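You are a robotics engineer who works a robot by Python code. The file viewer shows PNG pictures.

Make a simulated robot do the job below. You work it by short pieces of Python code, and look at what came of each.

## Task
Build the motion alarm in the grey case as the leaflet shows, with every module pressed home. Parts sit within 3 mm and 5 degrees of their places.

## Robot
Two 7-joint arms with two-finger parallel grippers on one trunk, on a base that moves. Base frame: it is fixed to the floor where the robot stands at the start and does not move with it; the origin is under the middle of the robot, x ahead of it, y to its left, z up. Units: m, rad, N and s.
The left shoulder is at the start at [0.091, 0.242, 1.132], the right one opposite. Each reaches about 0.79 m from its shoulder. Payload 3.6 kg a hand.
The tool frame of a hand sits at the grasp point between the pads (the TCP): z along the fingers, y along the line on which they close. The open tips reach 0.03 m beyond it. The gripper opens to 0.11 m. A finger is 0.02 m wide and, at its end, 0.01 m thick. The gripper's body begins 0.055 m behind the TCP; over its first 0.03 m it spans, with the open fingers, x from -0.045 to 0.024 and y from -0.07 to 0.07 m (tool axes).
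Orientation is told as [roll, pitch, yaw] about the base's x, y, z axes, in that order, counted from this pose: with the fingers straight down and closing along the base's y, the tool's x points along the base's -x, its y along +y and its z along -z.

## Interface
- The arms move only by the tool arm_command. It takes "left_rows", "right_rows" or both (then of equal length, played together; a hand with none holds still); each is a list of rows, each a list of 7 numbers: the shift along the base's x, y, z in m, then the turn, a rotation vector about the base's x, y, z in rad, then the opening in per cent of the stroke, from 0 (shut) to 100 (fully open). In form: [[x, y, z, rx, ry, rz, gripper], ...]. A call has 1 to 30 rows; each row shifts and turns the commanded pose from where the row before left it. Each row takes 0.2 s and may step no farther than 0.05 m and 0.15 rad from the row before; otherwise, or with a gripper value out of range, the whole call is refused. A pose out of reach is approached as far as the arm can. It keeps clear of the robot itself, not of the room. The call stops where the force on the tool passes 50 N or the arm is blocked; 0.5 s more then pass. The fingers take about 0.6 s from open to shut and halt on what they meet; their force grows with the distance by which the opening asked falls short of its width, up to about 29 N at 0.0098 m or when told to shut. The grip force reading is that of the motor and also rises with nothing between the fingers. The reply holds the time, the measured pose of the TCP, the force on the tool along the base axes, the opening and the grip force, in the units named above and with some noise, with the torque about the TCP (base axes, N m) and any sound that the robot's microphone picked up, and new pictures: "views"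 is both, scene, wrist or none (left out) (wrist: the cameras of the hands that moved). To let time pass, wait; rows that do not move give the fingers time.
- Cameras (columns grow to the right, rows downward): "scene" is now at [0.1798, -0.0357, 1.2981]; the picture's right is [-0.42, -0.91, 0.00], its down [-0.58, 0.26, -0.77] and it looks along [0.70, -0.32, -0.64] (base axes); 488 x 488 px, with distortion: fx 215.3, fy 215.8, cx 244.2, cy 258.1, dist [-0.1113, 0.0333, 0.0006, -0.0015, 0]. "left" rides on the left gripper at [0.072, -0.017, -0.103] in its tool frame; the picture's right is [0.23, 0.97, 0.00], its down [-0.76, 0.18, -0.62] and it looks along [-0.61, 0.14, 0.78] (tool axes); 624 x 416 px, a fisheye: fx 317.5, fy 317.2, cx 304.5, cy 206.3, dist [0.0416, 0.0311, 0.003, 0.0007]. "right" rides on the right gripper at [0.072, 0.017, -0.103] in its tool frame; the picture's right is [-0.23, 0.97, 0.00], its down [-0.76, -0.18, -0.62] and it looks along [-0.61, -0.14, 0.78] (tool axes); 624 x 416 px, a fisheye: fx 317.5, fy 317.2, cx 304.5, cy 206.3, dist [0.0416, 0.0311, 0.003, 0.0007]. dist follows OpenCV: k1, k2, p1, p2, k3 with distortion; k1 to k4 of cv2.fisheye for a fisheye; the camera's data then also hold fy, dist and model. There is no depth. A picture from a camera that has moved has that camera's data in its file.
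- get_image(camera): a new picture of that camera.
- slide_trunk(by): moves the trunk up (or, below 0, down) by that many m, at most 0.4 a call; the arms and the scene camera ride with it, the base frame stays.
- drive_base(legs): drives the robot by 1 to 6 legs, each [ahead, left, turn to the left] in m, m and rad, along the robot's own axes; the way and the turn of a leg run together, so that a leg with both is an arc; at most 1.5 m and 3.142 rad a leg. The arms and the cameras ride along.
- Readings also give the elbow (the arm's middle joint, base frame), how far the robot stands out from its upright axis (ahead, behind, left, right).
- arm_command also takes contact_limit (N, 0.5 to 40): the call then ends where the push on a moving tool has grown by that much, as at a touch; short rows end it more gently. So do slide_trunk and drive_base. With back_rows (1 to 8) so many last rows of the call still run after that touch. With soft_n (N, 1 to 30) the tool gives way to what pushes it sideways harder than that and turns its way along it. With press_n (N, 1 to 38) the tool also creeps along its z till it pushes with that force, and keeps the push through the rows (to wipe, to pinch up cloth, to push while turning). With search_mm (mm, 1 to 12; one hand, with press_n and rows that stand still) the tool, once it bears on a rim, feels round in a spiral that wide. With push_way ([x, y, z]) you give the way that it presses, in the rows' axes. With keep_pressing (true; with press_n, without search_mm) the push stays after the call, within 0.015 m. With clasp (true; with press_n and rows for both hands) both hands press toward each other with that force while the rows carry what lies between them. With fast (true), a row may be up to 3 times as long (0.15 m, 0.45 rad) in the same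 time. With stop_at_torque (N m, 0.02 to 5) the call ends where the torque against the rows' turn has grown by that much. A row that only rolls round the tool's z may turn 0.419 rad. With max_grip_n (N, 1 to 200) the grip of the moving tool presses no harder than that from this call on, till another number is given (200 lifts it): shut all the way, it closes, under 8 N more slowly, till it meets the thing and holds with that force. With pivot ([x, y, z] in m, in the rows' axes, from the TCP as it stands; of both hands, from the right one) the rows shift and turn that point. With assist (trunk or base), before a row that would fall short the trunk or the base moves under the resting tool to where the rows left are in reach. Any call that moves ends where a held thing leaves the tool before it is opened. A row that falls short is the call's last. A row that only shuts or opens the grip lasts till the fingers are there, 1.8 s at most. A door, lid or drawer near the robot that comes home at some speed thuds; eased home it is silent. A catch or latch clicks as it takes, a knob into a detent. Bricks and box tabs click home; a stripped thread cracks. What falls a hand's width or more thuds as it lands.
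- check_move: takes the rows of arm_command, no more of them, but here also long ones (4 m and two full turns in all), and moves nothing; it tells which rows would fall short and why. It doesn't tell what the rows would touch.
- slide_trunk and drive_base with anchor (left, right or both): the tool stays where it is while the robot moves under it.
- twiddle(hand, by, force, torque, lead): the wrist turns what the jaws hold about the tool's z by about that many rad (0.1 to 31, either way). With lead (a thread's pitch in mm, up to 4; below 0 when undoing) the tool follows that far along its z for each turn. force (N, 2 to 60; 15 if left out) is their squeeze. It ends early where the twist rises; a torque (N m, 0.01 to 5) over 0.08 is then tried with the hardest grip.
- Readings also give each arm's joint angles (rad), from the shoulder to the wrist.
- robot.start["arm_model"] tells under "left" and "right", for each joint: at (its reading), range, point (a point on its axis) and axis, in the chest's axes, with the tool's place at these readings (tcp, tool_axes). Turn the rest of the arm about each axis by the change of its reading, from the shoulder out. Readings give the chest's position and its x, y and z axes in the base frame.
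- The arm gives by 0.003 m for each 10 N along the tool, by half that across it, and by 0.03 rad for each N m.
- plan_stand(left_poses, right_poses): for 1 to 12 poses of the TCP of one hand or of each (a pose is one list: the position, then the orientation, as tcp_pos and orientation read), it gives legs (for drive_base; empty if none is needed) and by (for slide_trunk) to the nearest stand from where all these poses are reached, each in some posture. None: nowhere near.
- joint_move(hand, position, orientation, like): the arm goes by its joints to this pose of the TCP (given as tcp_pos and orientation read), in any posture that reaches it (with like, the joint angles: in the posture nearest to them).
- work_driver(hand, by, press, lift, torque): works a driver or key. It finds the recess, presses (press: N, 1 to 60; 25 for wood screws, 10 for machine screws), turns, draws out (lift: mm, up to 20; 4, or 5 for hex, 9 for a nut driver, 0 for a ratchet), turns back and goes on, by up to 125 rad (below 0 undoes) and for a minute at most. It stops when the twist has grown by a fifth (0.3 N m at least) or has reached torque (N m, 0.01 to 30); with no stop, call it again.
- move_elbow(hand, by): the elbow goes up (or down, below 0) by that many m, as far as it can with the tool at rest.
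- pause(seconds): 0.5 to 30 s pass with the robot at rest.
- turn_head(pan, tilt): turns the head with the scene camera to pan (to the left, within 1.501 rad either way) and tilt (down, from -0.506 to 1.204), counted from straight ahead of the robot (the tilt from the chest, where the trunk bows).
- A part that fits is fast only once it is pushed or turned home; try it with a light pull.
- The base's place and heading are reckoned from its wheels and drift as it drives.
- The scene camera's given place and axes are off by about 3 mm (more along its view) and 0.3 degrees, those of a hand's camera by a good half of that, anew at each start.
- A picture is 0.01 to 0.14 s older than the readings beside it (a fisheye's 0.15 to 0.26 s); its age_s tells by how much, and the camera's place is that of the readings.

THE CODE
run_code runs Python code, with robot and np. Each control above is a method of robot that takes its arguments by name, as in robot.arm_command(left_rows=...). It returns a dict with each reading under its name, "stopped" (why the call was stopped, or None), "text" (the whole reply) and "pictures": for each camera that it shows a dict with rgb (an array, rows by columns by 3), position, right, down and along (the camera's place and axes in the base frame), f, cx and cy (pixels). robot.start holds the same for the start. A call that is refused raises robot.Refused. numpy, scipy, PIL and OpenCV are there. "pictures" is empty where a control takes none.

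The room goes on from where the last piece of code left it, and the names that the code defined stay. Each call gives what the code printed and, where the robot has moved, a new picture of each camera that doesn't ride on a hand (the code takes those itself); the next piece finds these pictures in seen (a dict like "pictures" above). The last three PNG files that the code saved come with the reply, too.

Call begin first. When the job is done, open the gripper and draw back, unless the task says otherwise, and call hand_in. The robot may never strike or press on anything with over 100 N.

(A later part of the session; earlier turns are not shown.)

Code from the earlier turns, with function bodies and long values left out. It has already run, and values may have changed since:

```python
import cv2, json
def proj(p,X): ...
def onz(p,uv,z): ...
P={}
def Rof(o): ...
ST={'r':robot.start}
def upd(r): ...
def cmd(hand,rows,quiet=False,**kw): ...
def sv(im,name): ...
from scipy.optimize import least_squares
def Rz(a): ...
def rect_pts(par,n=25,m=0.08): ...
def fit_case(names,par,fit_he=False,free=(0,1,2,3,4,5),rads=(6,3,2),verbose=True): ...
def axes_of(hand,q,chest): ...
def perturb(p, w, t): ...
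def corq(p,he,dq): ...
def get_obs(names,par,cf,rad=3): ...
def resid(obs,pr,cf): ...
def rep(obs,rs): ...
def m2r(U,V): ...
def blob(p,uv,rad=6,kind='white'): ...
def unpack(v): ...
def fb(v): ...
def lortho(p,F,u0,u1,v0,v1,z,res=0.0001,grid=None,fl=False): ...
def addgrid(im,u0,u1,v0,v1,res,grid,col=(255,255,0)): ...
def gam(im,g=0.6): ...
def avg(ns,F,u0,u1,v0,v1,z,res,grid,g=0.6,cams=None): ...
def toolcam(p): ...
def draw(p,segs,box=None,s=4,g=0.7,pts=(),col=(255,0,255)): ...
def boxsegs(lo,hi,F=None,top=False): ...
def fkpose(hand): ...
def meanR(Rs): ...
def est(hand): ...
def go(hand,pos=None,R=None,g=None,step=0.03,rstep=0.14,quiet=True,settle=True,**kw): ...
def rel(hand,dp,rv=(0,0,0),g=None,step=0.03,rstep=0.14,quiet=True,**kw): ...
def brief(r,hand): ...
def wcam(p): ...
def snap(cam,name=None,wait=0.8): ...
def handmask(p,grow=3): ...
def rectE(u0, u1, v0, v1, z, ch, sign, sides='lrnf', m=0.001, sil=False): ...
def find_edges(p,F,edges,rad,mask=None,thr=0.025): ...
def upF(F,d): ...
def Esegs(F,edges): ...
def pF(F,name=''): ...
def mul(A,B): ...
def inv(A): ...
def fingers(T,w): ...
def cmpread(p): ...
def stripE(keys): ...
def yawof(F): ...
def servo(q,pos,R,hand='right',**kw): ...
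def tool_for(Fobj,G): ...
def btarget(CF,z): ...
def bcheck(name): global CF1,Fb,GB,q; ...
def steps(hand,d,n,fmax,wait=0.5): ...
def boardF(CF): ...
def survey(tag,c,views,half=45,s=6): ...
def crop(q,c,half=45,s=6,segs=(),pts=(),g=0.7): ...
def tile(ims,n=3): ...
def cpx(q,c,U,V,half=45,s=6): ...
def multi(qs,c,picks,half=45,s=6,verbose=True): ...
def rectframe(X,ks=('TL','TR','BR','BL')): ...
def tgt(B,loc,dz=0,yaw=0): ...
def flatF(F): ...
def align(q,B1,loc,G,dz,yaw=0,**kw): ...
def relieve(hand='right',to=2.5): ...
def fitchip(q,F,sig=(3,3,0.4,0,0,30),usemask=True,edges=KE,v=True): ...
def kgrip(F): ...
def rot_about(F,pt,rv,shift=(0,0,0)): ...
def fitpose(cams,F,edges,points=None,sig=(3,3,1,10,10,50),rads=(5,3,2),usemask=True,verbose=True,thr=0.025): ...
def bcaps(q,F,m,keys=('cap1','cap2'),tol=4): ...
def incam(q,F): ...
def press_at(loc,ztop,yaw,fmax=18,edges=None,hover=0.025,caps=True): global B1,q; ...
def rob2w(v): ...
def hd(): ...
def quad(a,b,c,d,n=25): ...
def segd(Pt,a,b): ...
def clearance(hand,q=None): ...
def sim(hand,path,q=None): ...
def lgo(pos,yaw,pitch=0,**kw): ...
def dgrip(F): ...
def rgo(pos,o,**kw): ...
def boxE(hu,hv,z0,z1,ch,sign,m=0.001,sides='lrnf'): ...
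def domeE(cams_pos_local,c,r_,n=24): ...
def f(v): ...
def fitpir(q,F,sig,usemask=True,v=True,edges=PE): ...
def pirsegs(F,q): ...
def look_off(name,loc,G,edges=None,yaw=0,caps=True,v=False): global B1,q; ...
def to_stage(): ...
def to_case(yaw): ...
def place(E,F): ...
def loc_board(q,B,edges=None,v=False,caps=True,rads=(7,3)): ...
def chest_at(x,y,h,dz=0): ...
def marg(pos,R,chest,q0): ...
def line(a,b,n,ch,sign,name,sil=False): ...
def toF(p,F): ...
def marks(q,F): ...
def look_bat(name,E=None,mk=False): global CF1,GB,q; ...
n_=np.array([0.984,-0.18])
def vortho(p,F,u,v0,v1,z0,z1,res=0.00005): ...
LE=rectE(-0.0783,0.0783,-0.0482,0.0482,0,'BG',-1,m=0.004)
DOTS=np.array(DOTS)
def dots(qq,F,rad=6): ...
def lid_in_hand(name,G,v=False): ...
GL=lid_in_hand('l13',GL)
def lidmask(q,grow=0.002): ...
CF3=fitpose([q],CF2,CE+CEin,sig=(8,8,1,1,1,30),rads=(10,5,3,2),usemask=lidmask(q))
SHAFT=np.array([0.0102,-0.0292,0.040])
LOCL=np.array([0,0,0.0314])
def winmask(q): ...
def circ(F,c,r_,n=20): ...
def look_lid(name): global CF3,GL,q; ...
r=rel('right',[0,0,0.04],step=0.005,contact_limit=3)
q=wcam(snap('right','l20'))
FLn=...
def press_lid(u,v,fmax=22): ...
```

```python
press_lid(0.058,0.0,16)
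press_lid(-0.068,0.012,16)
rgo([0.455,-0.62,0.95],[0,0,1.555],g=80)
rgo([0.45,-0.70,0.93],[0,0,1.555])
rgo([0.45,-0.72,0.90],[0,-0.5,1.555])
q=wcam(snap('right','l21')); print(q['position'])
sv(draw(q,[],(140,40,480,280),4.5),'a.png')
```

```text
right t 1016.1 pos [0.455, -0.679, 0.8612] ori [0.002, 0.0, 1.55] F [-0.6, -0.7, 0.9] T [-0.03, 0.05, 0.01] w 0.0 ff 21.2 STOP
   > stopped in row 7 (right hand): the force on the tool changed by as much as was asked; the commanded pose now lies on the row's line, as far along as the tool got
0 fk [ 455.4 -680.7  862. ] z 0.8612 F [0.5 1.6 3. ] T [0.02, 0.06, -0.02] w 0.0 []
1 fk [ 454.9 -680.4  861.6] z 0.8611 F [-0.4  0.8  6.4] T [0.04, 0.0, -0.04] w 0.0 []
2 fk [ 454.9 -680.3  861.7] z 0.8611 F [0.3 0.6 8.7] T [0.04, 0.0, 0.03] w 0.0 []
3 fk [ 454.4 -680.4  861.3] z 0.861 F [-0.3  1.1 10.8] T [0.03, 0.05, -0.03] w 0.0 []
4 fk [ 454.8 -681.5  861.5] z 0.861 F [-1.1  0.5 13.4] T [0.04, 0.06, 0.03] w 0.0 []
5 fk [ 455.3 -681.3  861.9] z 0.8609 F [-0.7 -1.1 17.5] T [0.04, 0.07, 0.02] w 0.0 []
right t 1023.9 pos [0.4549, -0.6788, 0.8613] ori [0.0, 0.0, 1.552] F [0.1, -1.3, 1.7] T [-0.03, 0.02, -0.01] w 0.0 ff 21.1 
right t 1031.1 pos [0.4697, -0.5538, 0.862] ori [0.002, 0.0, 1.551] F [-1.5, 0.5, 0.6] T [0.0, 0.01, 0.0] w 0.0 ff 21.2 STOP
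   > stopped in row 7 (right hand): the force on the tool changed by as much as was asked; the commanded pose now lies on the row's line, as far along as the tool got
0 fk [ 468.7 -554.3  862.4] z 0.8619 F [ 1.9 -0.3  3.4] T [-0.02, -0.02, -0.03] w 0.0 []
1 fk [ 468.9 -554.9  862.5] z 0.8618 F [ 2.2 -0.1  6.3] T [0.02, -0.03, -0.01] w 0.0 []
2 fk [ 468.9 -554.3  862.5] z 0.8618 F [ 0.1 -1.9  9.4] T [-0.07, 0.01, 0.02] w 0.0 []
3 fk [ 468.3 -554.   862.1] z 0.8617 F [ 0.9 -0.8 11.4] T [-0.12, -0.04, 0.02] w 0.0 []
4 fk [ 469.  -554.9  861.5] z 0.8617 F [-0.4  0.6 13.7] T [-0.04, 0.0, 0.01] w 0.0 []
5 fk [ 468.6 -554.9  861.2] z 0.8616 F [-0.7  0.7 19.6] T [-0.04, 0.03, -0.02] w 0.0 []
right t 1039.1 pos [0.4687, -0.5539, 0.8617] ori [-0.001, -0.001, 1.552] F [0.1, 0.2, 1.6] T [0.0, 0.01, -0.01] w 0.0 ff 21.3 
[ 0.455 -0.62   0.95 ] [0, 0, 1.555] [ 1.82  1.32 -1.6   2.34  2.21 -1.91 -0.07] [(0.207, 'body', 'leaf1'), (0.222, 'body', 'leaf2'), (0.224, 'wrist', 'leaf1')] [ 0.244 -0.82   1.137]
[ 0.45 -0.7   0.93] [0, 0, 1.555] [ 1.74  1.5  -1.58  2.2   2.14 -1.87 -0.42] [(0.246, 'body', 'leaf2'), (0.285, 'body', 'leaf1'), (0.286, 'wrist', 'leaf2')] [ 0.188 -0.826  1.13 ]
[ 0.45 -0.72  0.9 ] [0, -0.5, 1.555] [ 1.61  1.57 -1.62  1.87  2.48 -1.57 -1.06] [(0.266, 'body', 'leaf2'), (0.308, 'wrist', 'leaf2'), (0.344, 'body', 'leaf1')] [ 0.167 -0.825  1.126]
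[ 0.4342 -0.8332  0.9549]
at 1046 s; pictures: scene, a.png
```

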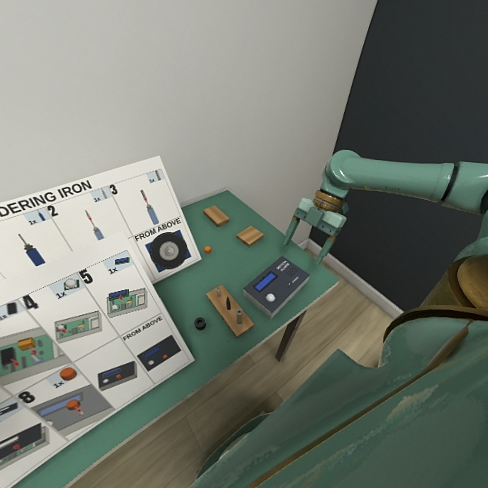

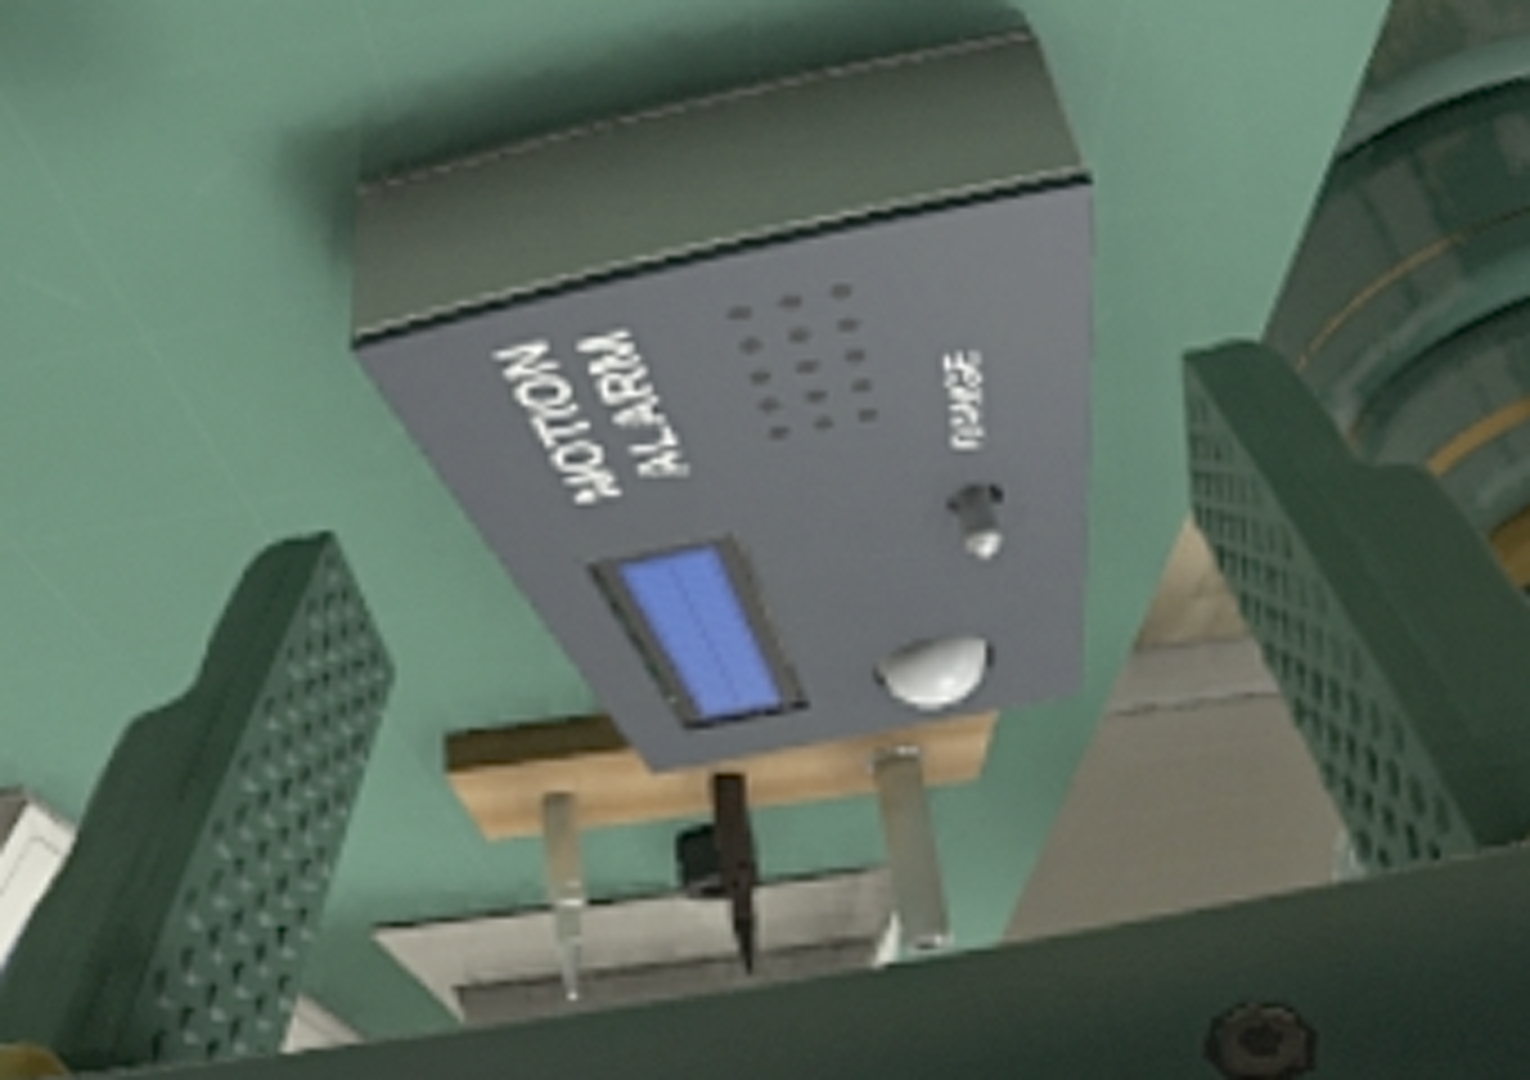

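```python
rgo([0.47,-0.70,0.95],[0,0,1.45])
qq,e=marg(np.array([0.688,-0.592,0.835]),Rof([0,-0.25,1.39]),None,np.array(ST['r']['right_joint angles'])); print(np.round(qq,2),e,clearance('right',qq))
ck=np.array([0.688,-0.585,0.81]); KQ=[]
for i,(pos,o) in enumerate([([0.62,-0.64,0.90],[0,0,0.5]),([0.66,-0.655,0.885],[0,-0.25,1.39]),([0.68,-0.625,0.885],[0,-0.25,1.39]),([0.64,-0.635,0.875],[0,-0.5,0.8])]):
    r=rgo(pos,o,g=60,contact_limit=None) if 0 else rgo(pos,o,g=60)
    KQ.append(wcam(snap('right','n%d'%i)))
sv(tile([crop(x,ck,40,10) for x in KQ],2),'a.png')
sv(draw(KQ[2],[(np.array([0.673,-0.546,0.805]),np.array([0.815,-0.572,1.067]))],None,2),'b.png')
```

```text
[ 0.47 -0.7   0.95] [0, 0, 1.45] [ 1.73  1.43 -1.5   2.14  2.22 -1.96 -0.26] [(0.238, 'body', 'leaf2'), (0.277, 'wrist', 'leaf2'), (0.284, 'body', 'leaf1')] [ 0.21  -0.825  1.132]
[ 1.45  0.68 -1.39  1.25  2.03 -1.59 -0.55] 0.00018016669516852216 ([(0.01, 'body', 'leaf2'), (0.028, 'wrist', 'leaf2'), (0.062, 'fore', 'leaf2')], array([ 0.405, -0.723,  1.055]))
[ 0.62 -0.64  0.9 ] [0, 0, 0.5] [ 1.76  0.9  -1.7   1.63  2.09 -1.74  0.62] [(0.099, 'body', 'leaf2'), (0.109, 'wrist', 'leaf2'), (0.135, 'fore', 'leaf2')] [ 0.366 -0.769  1.127]
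[ 0.66  -0.655  0.885] [0, -0.25, 1.39] [ 1.57  0.86 -1.45  1.34  2.18 -1.67 -0.6 ] [(0.08, 'body', 'leaf2'), (0.105, 'wrist', 'leaf2'), (0.138, 'fore', 'leaf2')] [ 0.37  -0.762  1.093]
[ 0.68  -0.625  0.885] [0, -0.25, 1.39] [ 1.57  0.78 -1.45  1.29  2.16 -1.66 -0.56] [(0.046, 'body', 'leaf2'), (0.071, 'wrist', 'leaf2'), (0.106, 'fore', 'leaf2')] [ 0.391 -0.745  1.09 ]
[ 0.64  -0.635  0.875] [0, -0.5, 0.8] [ 1.42  1.08 -1.4   1.68  1.92 -1.16 -0.12] [(0.111, 'body', 'leaf2'), (0.128, 'wrist', 'leaf2'), (0.182, 'fore', 'leaf2')] [ 0.306 -0.796  1.081]
at 1059 s; pictures: scene, a.png, b.png
```

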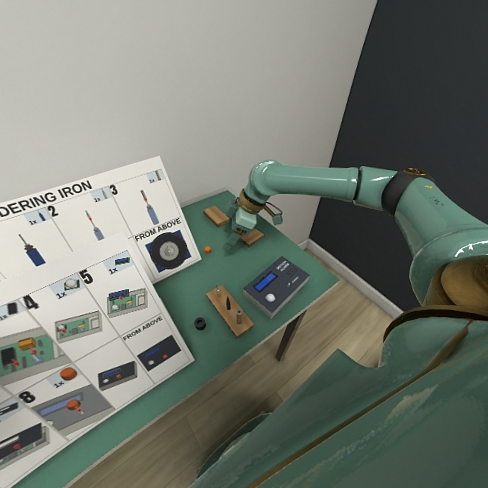

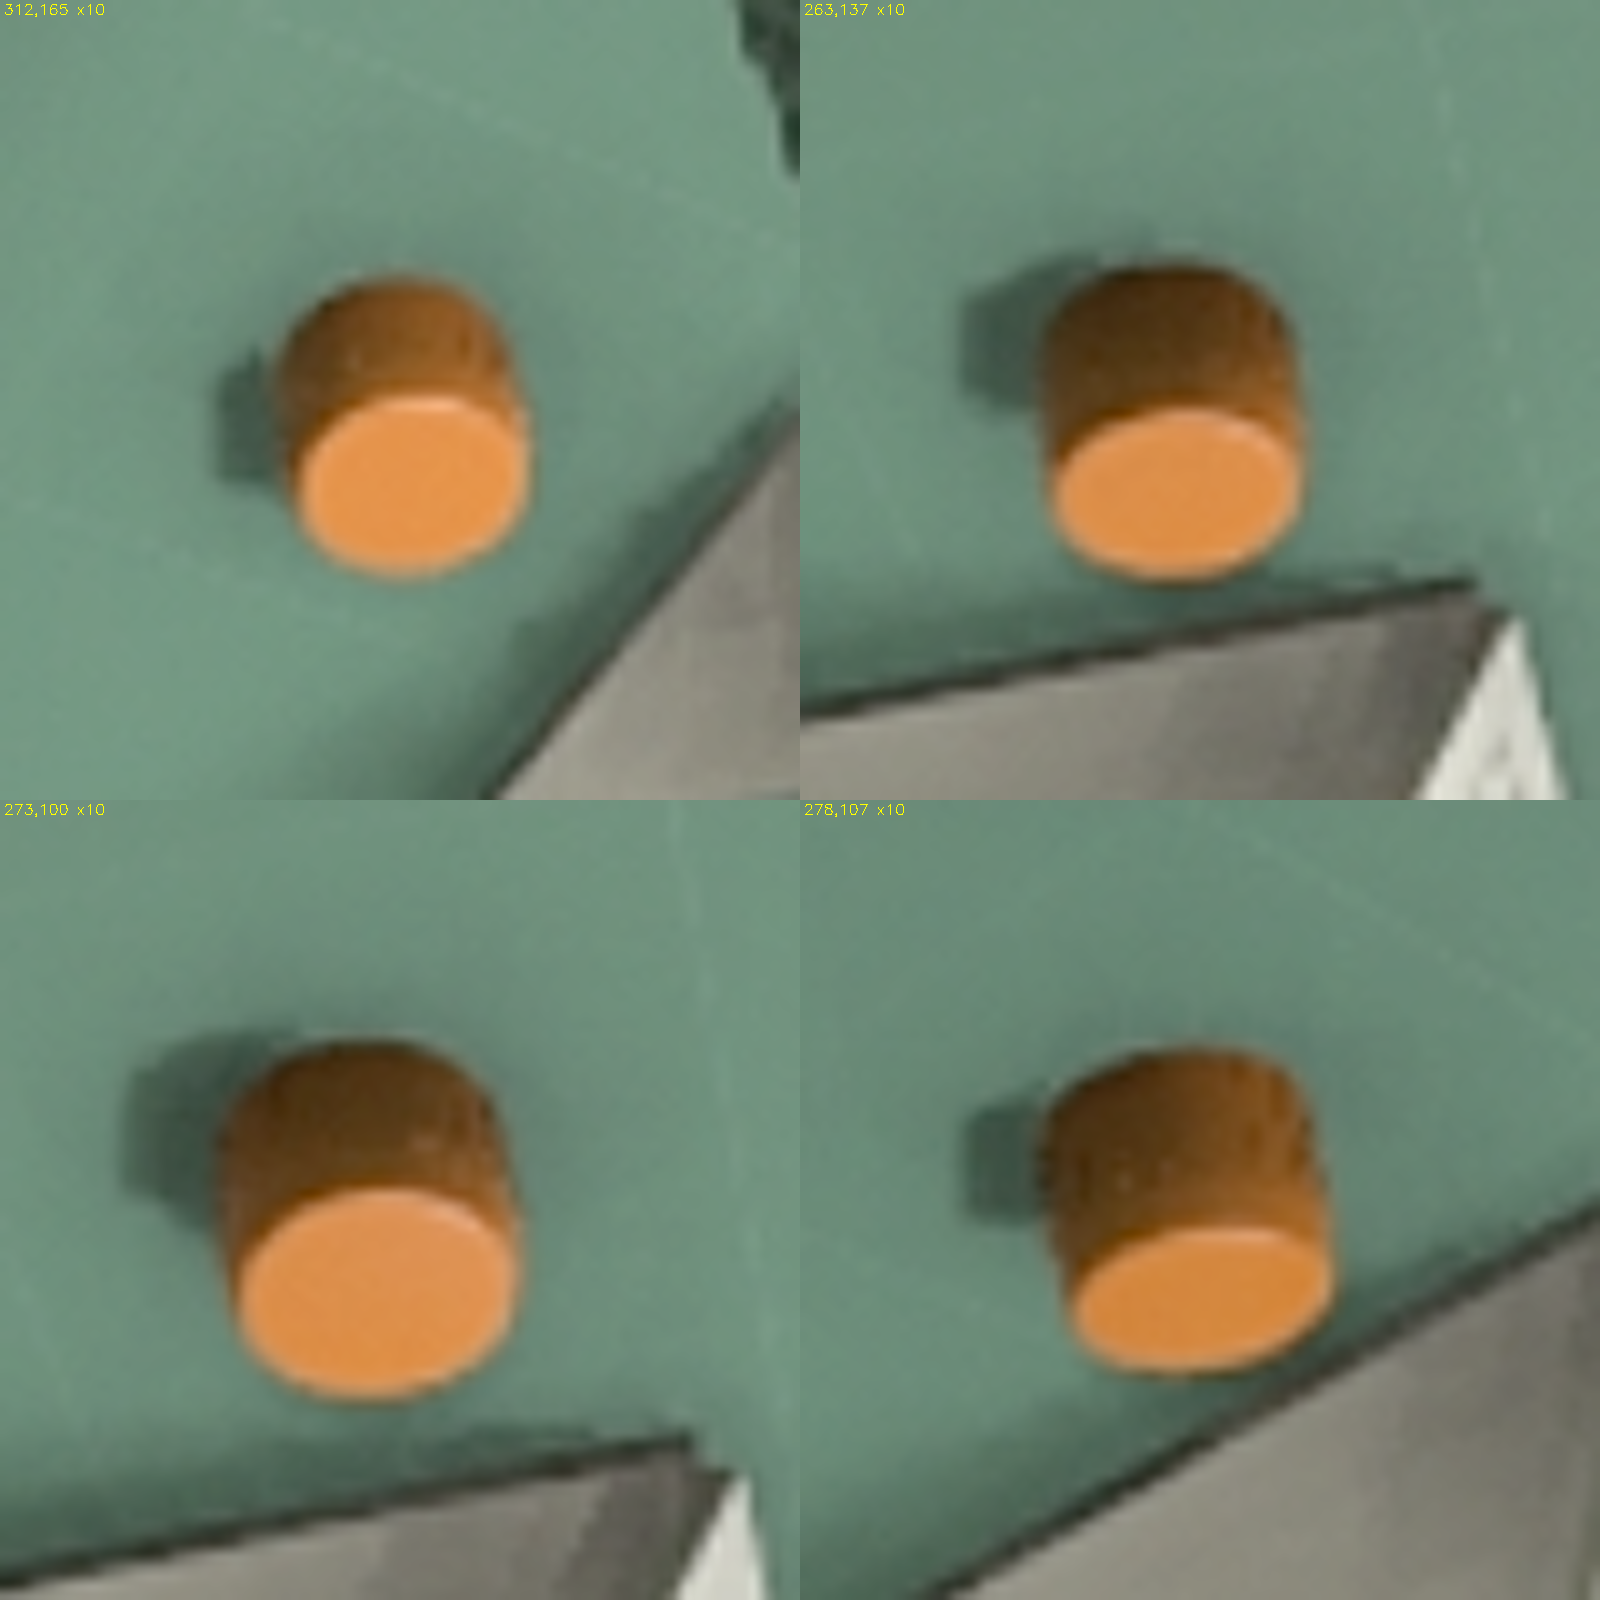

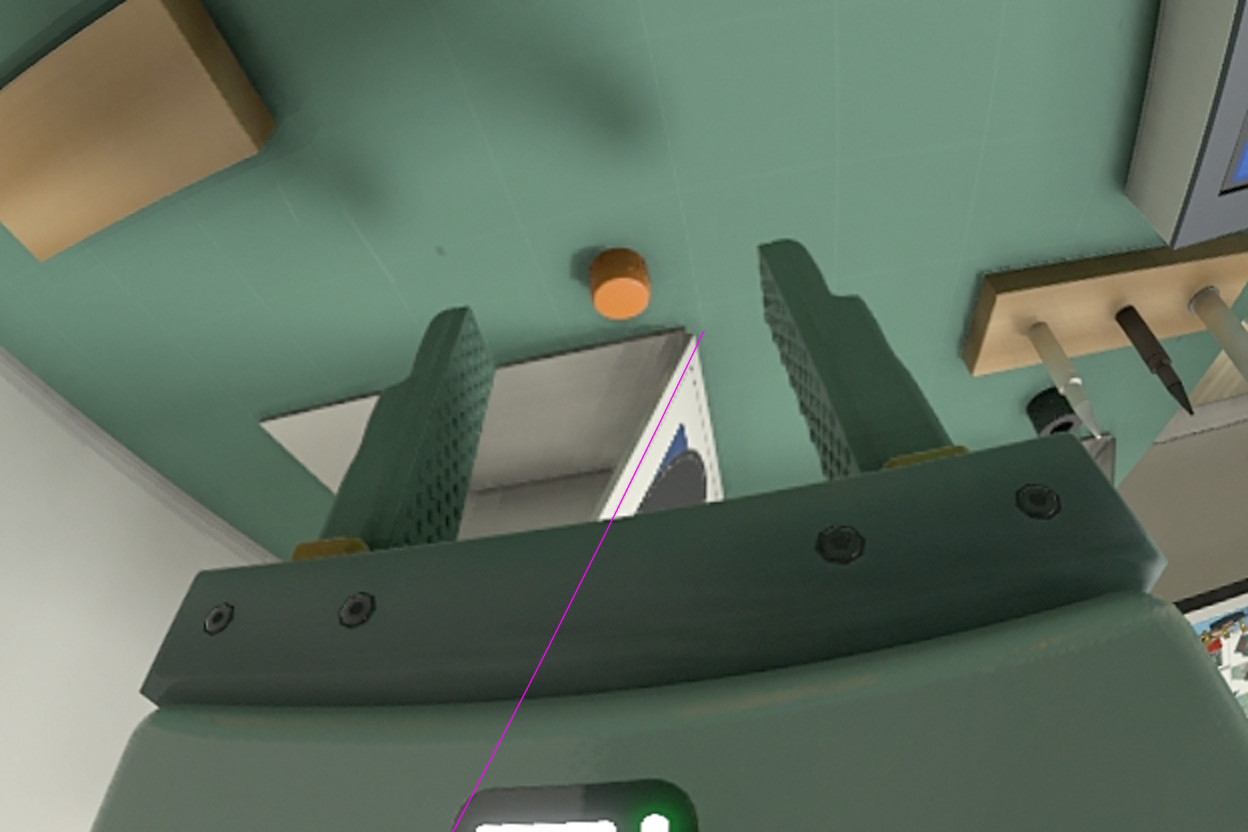

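```python
def contour(q,c,half=32,thr=None):
    u=np.round(proj(q,np.array(c))).astype(int); box=(u[0]-half,u[1]-half)
    im=q['rgb'][box[1]:box[1]+2*half,box[0]:box[0]+2*half].astype(np.float32); S=8
    im=cv2.resize(im,None,fx=S,fy=S,interpolation=cv2.INTER_CUBIC)
    ch=(im[...,0]-im[...,1])/(im[...,0]+im[...,1]+10)
    m=(ch>(0.05 if thr is None else thr)).astype(np.uint8)
    cs,_=cv2.findContours(m,cv2.RETR_EXTERNAL,cv2.CHAIN_APPROX_NONE); cc=max(cs,key=cv2.contourArea)[:,0]
    return (cc+.5)/S-.5+box
ANG=np.linspace(0,2*np.pi,36,endpoint=False); DIRS=np.stack([np.cos(ANG),np.sin(ANG)],1)
def cylpts(F,r_,h,e=0.0007):
    t=np.linspace(0,2*np.pi,72,endpoint=False); ring=lambda rr,z:np.stack([rr*np.cos(t),rr*np.sin(t),0*t+z],1)
    return F[0]+np.vstack([ring(r_,0),ring(r_,h-e),ring(r_-e,h)])@F[1].T
sup=lambda uv:(uv@DIRS.T).max(0)
cts=[contour(x,ck) for x in KQ]
def f(v):
    out=[]
    for i,(x,ct) in enumerate(zip(KQ,cts)):
        d=v[5+3*i:8+3*i]; out+=[sup(proj(x,cylpts((v[:3]+d,np.eye(3)),v[3],v[4])))-sup(ct),d/0.0005]
    return np.concatenate(out)
s=least_squares(f,np.r_[0.688,-0.585,0.8,0.009,0.014,np.zeros(12)],x_scale=0.001,loss='soft_l1'); print(np.round(s.x*1000,2),np.sqrt(np.mean(s.fun**2)))
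KN=s.x[:5].copy()
for uv in [(687,328),(262,420)]: X=onz(KQ[2],np.array(uv)/2,0.8); print(np.round(X,4),'t',(X-KN[:3])[:2]@[0.18,0.984],'n',(X-KN[:3])[:2]@n_)
```

```text
[ 691.14 -583.5   801.57    9.36   15.22   -0.2    -0.05   -0.23   -0.01
    0.18    0.15    0.2    -0.04    0.02    0.01   -0.09    0.04] 0.21046587435893221
[ 0.6789 -0.5446  0.8   ] t 0.03605701169044978 n -0.01909233995125516
[ 0.8688 -0.5774  0.8   ] t 0.037937290673115624 n 0.17369634341182238
at 1059 s; pictures: none, as the robot has not moved
```

```python
RK=Rof([0,-0.25,1.39]); KR,KH=0.0093,0.0152
def fit_knob(q,F,sig=(3,3,0.4)):
    ct=contour(q,F[0]+F[1]@[0,0,0.008],36)
    f=lambda v:np.r_[sup(proj(q,cylpts((F[0]+v,F[1]),KR,KH)))-sup(ct),v/np.array(sig)*1000]
    s=least_squares(f,np.zeros(3),x_scale=0.001,loss='soft_l1'); print('knob',np.round((F[0]+s.x)*1000,1),'rms',np.round(np.sqrt(np.mean(s.fun[:36]**2)),2)); return (F[0]+s.x,F[1])
FK_=(KN[:3].copy(),np.eye(3))
gp=lambda F,back=0:F[0]+[0,0,0.0105]-(0.025+back)*RK[:,2]
go('right',[0.675,-0.625,0.885],RK,g=34)
r=go('right',gp(FK_,0.025),RK,step=0.006,contact_limit=2.5); brief(r,'right'); print(clearance('right'))
q=wcam(snap('right','n4')); FK_=fit_knob(q,FK_,(3,3,1.0))
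if not r['stopped']:
    FK2=(np.r_[FK_[0][:2],FK_[0][2]-0.0003],FK_[1])
    r=servo(q,gp(FK2),RK,step=0.003,contact_limit=2.5); brief(r,'right')
q=wcam(snap('right','n5')); FK_=fit_knob(q,FK_,(3,3,1.0)); pF(mul(inv(q['T']),FK_),'knob bottom in tool'); print('axis point',np.round((mul(inv(q['T']),(FK_[0]+[0,0,0.0105],np.eye(3))))[0]*1000,1))
sv(draw(q,[],None,2),'a.png')
```

```text
right t 1063.2 pos [0.69, -0.5959, 0.8592] ori [0.001, -0.252, 1.388] F [-0.3, -0.2, 0.7] T [0.01, 0.01, -0.03] w 0.0375 ff 0.0 
([(0.013, 'body', 'leaf2'), (0.037, 'wrist', 'leaf2'), (0.072, 'fore', 'leaf2')], array([ 0.406, -0.728,  1.076]))
knob [ 691.9 -583.6  801.7] rms 0.21
  servo [  0.9   6.2 -23.3] [-3.2  1.2  2.2]
right t 1066.2 pos [0.6902, -0.5893, 0.8361] ori [0.002, -0.244, 1.393] F [-0.6, -1.0, 0.4] T [0.0, -0.02, -0.03] w 0.0375 ff 0.0 
knob [ 691.4 -584.2  801.9] rms 0.28
knob bottom in tool [ 2.4 -0.7 35. ] rpy [ 2.9015 -0.0404 -1.7448]
axis point [-0.2 -0.6 24.8]
at 1067 s; pictures: scene, a.png
```

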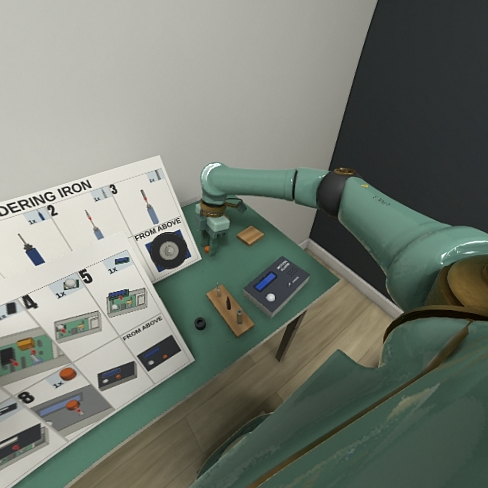

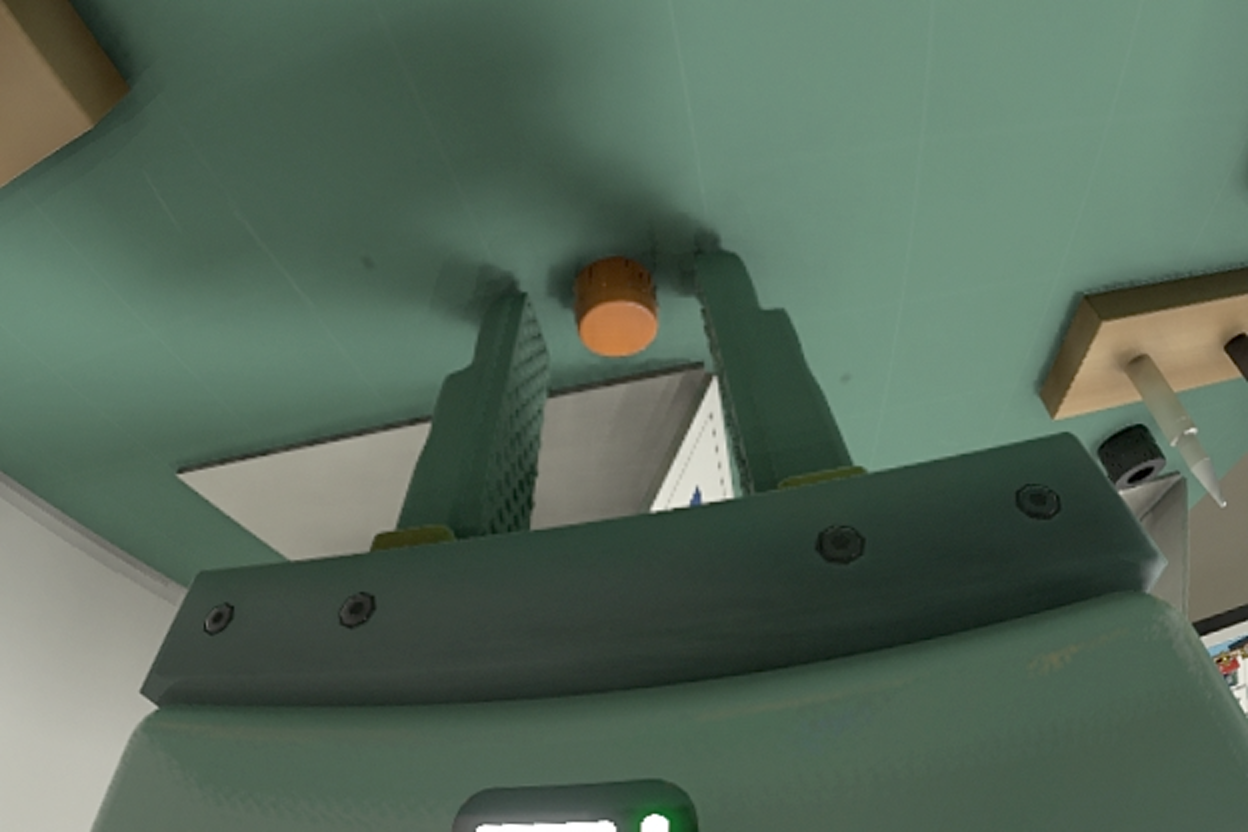

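```python
rel('right',[0.0006,0.0003,-0.0007],contact_limit=2.5)
cmd('right',[[0,0,0,0,0,0,22]],quiet=True)
r=cmd('right',[[0,0,0,0,0,0,0]],max_grip_n=25); r=upd(robot.pause(seconds=0.8)); brief(r,'right')
q=wcam(snap('right','n6')); Fk=fit_knob(q,(np.r_[FK_[0][:2],0.8012],np.eye(3)),(3,3,0.2)); GK=mul(inv(q['T']),Fk); pF(GK,'GK'); Rgrip=q['T'][1]
r=rel('right',[0,0,0.004],step=0.002); 
r=rel('right',-0.05*RK[:,2]+[-0.005,-0.012,0],step=0.008,contact_limit=4); brief(r,'right')
q2=wcam(snap('right','n7'))
def knobsegs(F): 
    return circ(F,(0,0,0),KR,24)+circ(F,(0,0,KH),KR-0.0007,24)
sv(np.hstack([crop(toolcam(P[k]),GK[0],45,10,knobsegs(GK)) for k in ('n6','n7')]),'a.png')
```

```text
right t 1068.8 pos [0.6904, -0.5885, 0.8348] ori [0.005, -0.245, 1.391] F [0.3, -0.7, 0.0] T [-0.02, 0.0, 0.04] w 0.0178 ff 25.8 
right t 1069.6 pos [0.6904, -0.5883, 0.835] ori [0.003, -0.245, 1.391] F [0.5, 0.1, -0.8] T [-0.01, -0.03, -0.03] w 0.0178 ff 26.1 
knob [ 691.8 -583.2  801.3] rms 0.67
GK [ 2.7 -0.3 34.2] rpy [ 2.9001 -0.0398 -1.7455]
right t 1073.7 pos [0.6834, -0.6145, 0.8879] ori [0.006, -0.244, 1.39] F [-0.3, 0.3, 0.8] T [-0.04, -0.03, -0.02] w 0.0178 ff 25.7
at 1075 s; pictures: scene, a.png
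```

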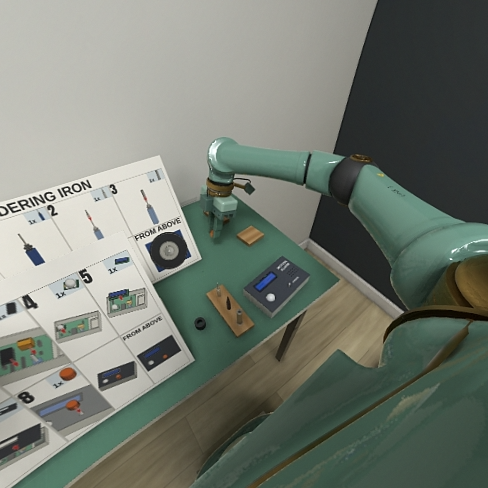

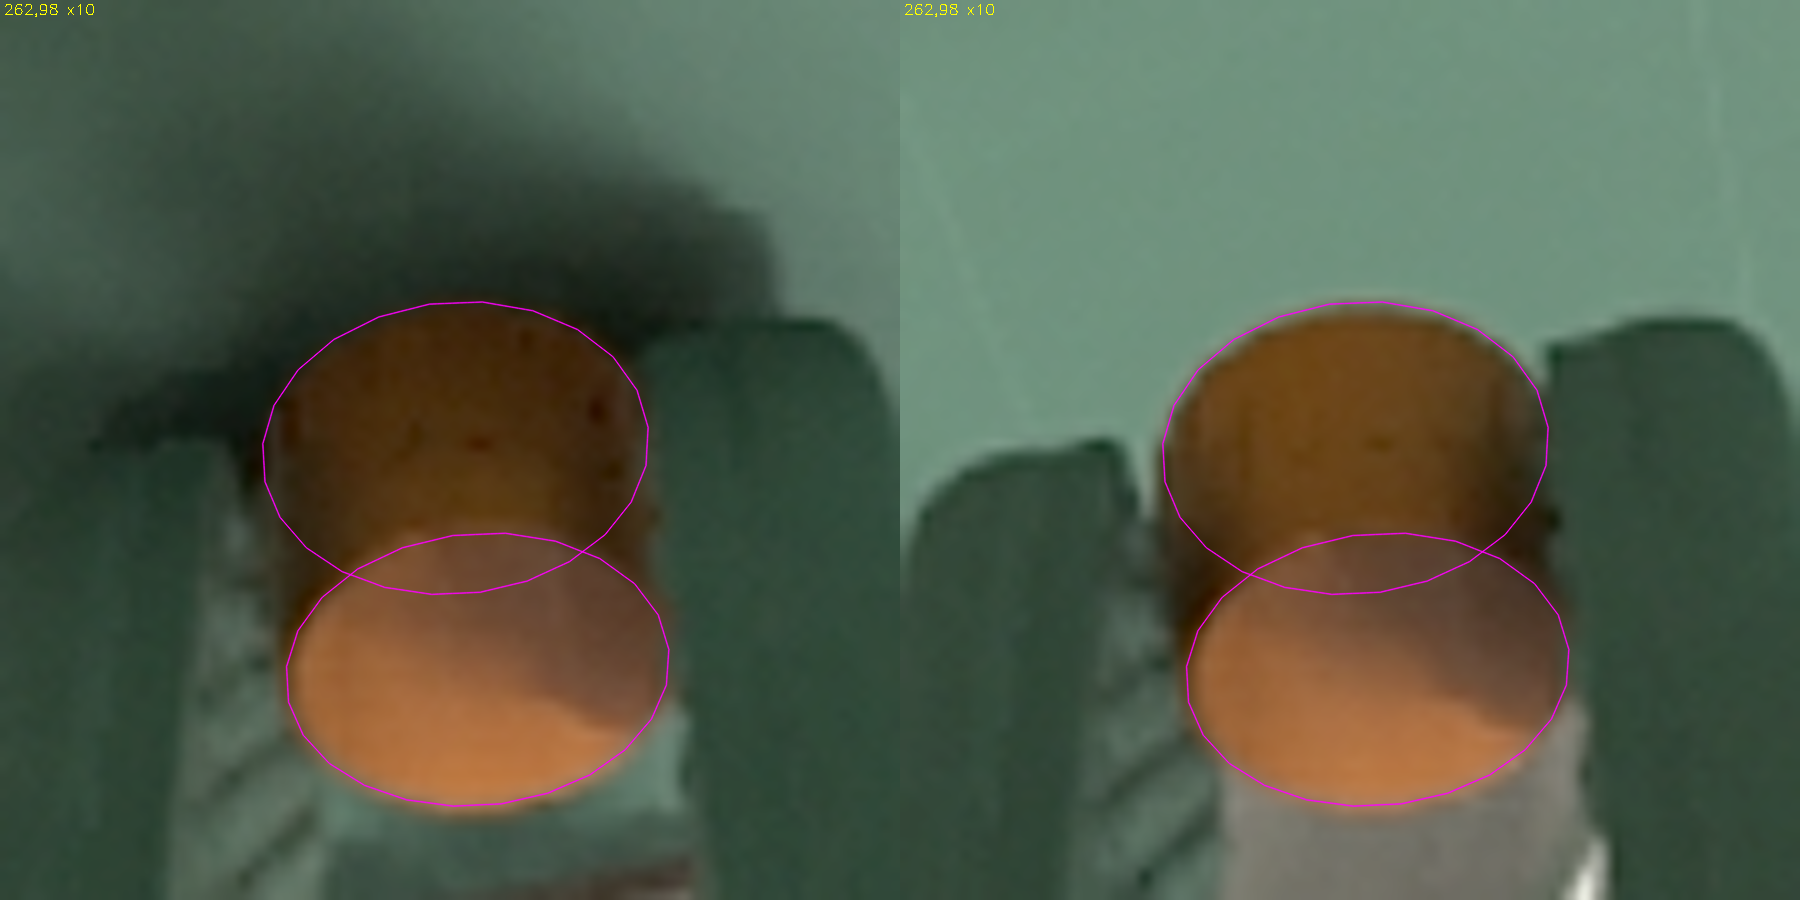

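```python
go('right',[0.60,-0.63,0.91],RK,step=0.02)
go('right',[0.452,-0.615,0.895],RK,step=0.02); print(ST['r']['right_joint angles'])
def dots2(qq,F):
    d=np.linalg.norm(qq['position']-F[0]-F[1]@DOTS[7]); return dots(qq,F,5 if d>0.15 else 5.5)
def fit_lid(q,F,v=False,sig=(3,3,1.5,1.5,1.5,15)):
    m=handmask(q,10).astype(np.uint8)
    F=fitpose([q],F,LE,sig=sig,rads=(6,3),thr=0.01,verbose=False)
    F=fitpose([q],F,LE,points=[dots2(q,F)],sig=sig,rads=(3,2,1.5),thr=0.01,verbose=v); pF(F,'lid'); return F
q=wcam(snap('right','n8')); FLd=fit_lid(q,tgt(flatF(CF3),LOCL),True)
sv(draw(q,Esegs(FLd,LE)+circ(FLd,SHAFT-LOCL,0.003),None,2),'a.png')
FLd=(FLd[0],Rz(yawof(FLd)))
tp=FLd[0]+FLd[1]@[-0.015,-0.005,0.005]-RK@GK[0]
r=servo(q,tp,RK,step=0.005,contact_limit=2.5); brief(r,'right')
r=steps('right',(0,0,-0.0007),12,1.7)
q=wcam(snap('right','n9')); FLt=fit_lid(q,FLd,True); pF(mul(inv(FLt),mul(q['T'],GK)),'knob bottom in lid'); print(q['T'][0])
sv(draw(q,Esegs(FLt,LE)+circ(FLt,SHAFT-LOCL,0.003),None,2),'b.png')
rel('right',[0,0,0.018],step=0.005)
```

```text
[1.482, 1.44, -1.471, 2.293, 2.025, -1.504, -0.286]
  shift mm/mrad [-0.2  0.  -0.1  0.1 -0.3  0.8]
    l0:0.1(10) n2:-0.0(21) f3:-0.0(23)
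    pts [-0.1 -0.   0.2  0.1  0.1 -0.1 -0.2 -0. ]
lid [ 455.5 -622.9  831.9] rpy [ 0.0002 -0.0005 -1.5862]
  servo [ -1.6   1.4 -23.1] [-1.  -1.6 -7.2]
right t 1081.4 pos [0.4487, -0.6132, 0.8715] ori [0.004, -0.25, 1.387] F [1.2, -0.2, -0.9] T [0.03, 0.02, -0.03] w 0.0178 ff 25.5 
0 fk [ 449.  -613.5  871.7] z 0.8711 F [0.5 0.3 0.3] T [0.02, 0.0, 0.02] w 0.0178 []
1 fk [ 449.7 -613.1  871.6] z 0.8714 F [0.4 0.5 0.7] T [0.02, 0.02, 0.0] w 0.0178 []
2 fk [ 450.1 -613.5  869.9] z 0.8688 F [ 0.4  0.2 -0.1] T [-0.01, 0.02, 0.01] w 0.0178 []
3 fk [ 450.1 -613.5  869.9] z 0.8688 F [-0.2  0.4  0. ] T [-0.02, 0.03, -0.01] w 0.0178 []
4 fk [ 449.7 -613.2  868.9] z 0.8674 F [ 0.3 -0.6 -0.3] T [0.05, 0.01, 0.03] w 0.0178 []
5 fk [ 449.1 -613.1  867.8] z 0.8682 F [-0.2  0.2  0.3] T [0.02, 0.0, 0.0] w 0.0178 []
6 fk [ 449.7 -612.7  867.7] z 0.8677 F [-0.2 -0.2  0. ] T [0.01, 0.02, 0.01] w 0.0178 []
7 fk [ 449.5 -613.4  867. ] z 0.8657 F [ 0.2 -0.1  2.8] T [0.02, 0.02, -0.03] w 0.0178 []
  shift mm/mrad [ 0.  -0.   0.   0.3 -0.2 -0.6]
    l0:0.0(9) r1:0.1(5) n2:0.1(23) f3:0.0(21)
    pts [ 0.   0.1  0.   0.1  0.1 -0.  -0.   0.   0.   0.  -0.2 -0.1  0.1 -0.
 -0.1  0. ]
lid [ 454.6 -622.8  832.1] rpy [ 0.0006 -0.0007 -1.5885]
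knob bottom in lid [-14.5  -4.8   0.2] rpy [ 0.0073 -0.0021  1.5852]
[ 0.4488 -0.614   0.8662]
at 1091 s; pictures: scene, a.png, b.png
```

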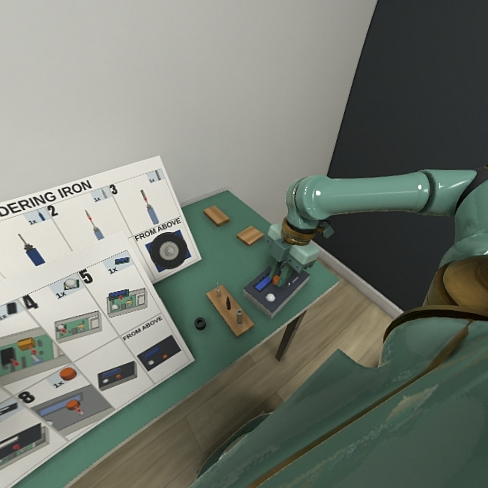

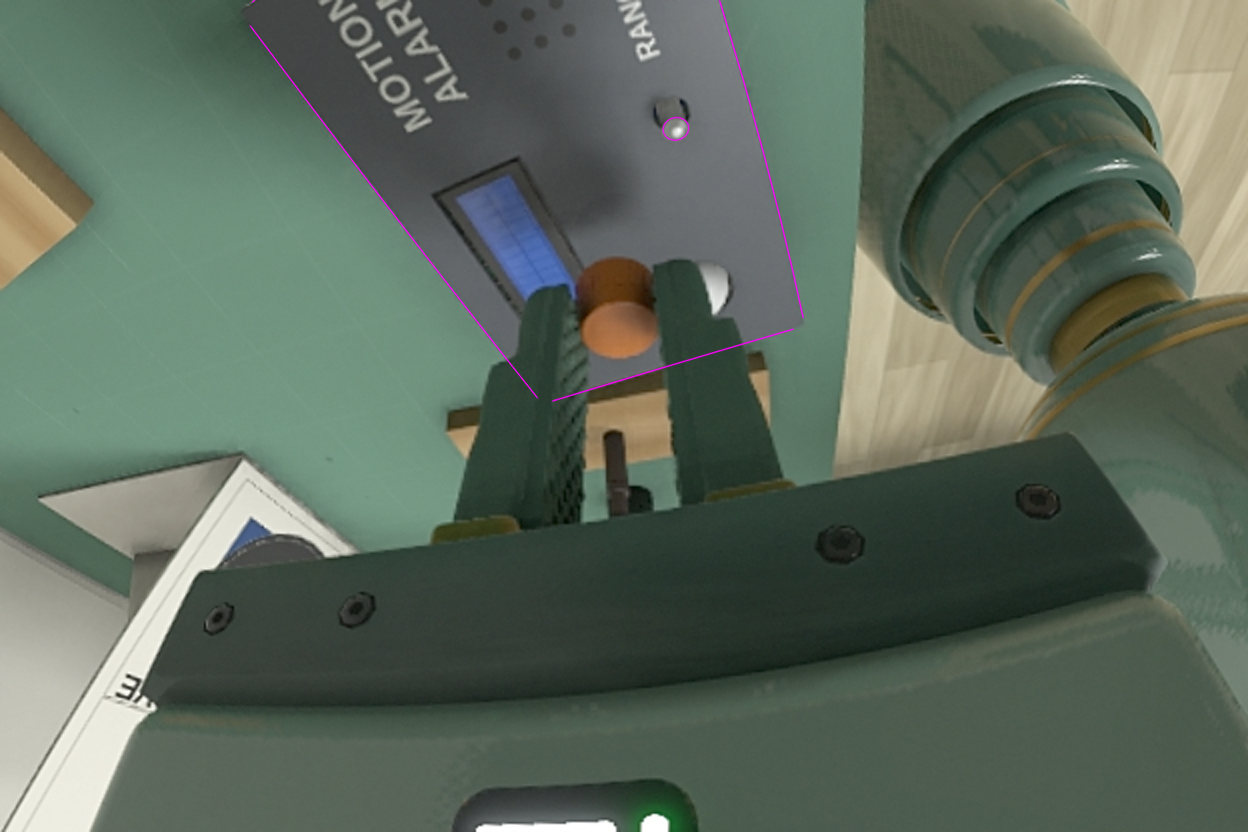

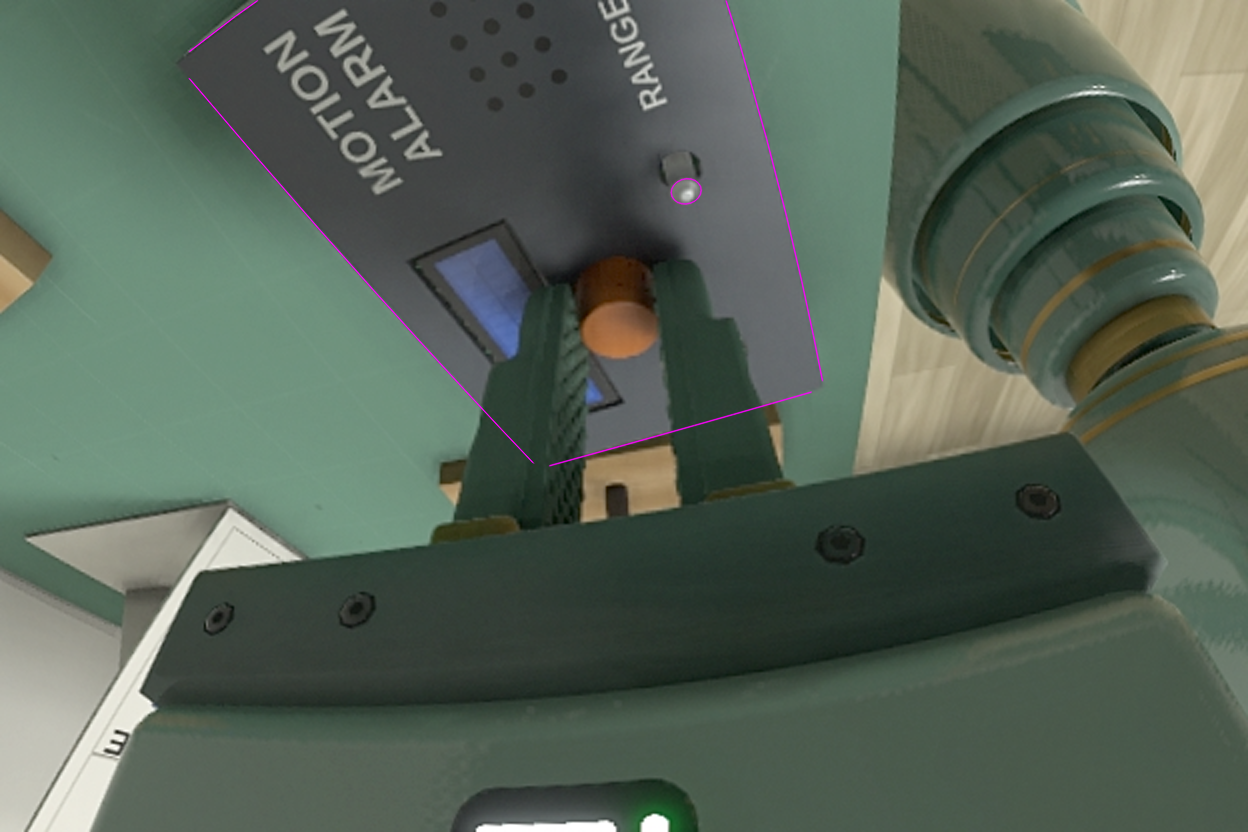

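```python
tq=toolcam(P['n7']); ct=contour(tq,GK[0]+GK[1]@[0,0,0.008],36,thr=0.03)
G1=(GK[0]+GK[1]@[0,0,-0.0002],GK[1])
f=lambda v:np.r_[sup(proj(tq,cylpts((G1[0]+G1[1]@[v[0],v[1],0],G1[1]),v[2],v[3])))-sup(ct),(v[2]-0.00925)/0.0002,(v[3]-0.015)/0.0003]
s=least_squares(f,[0,0,KR,KH],x_scale=0.001,loss='soft_l1'); print(np.round(s.x*1000,2),np.round(s.fun,1))
GK2=(G1[0]+G1[1]@[s.x[0],s.x[1],0],G1[1]); pF(GK2,'GK2')
ims=[]
views=[(wcam(P['n8']),None),(wcam(P['n9']),None),(wcam(P['l21']),None),(wcam(P['l20']),None)]
SH=np.array([0.0102,-0.0292,0.0086])
for qq,_ in views:
    F=fit_lid(qq,FLd) if qq['position'][1]>-0.8 else fitpose([qq],FLd,rectE(-0.0783,0.0783,-0.0482,0.0482,0,'BG',-1,'lnf',m=0.004),points=[dots(qq,FLd,3.5)],sig=(3,3,1.5,1.5,1.5,15),rads=(5,3,2),thr=0.01,verbose=False)
    c=F[0]+F[1]@[0.0102,-0.0292,0.004]
    ims.append(crop(qq,c,19,12,g=0.6)); ims.append(crop(qq,c,19,12,circ(F,SH-[0,0,0.001],0.003)+circ(F,(0.0102,-0.0292,0),0.003)+circ(F,(0.0102,-0.0289,0),0.0045),pts=[F[0]+F[1]@SH],g=0.6))
sv(tile(ims,4),'a.png')
sv(crop(tq,GK[0],45,10,circ(GK2,(0,0,0),s.x[2],24)+circ(GK2,(0,0,s.x[3]),s.x[2]-0.0007,24)),'b.png')
```

```text
[ 0.26  0.68  9.23 15.91] [ 1.3  0.7  0.2 -0.1 -0.5 -0.7 -0.8 -0.5 -0.6 -0.4 -0.4 -0.2 -0.1  0.3
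  0.7  0.5  0.6  0.7 -0.1 -0.   0.1  0.1 -0.3 -0.3 -0.3 -0.3 -0.3 -0.3
 -0.2 -0.3 -0.2 -0.2 -0.   0.3  0.6  0.8 -0.1  3. ]
GK2 [ 2.  -0.4 34.6] rpy [ 2.9001 -0.0398 -1.7455]
lid [ 455.5 -622.9  831.9] rpy [ 0.0001 -0.0005 -1.5862]
lid [ 454.6 -622.8  832.1] rpy [ 0.0006 -0.0007 -1.5885]
lid [ 455.2 -622.5  832.1] rpy [ 0.0008 -0.0001 -1.5909]
at 1091 s; pictures: a.png, b.png
```

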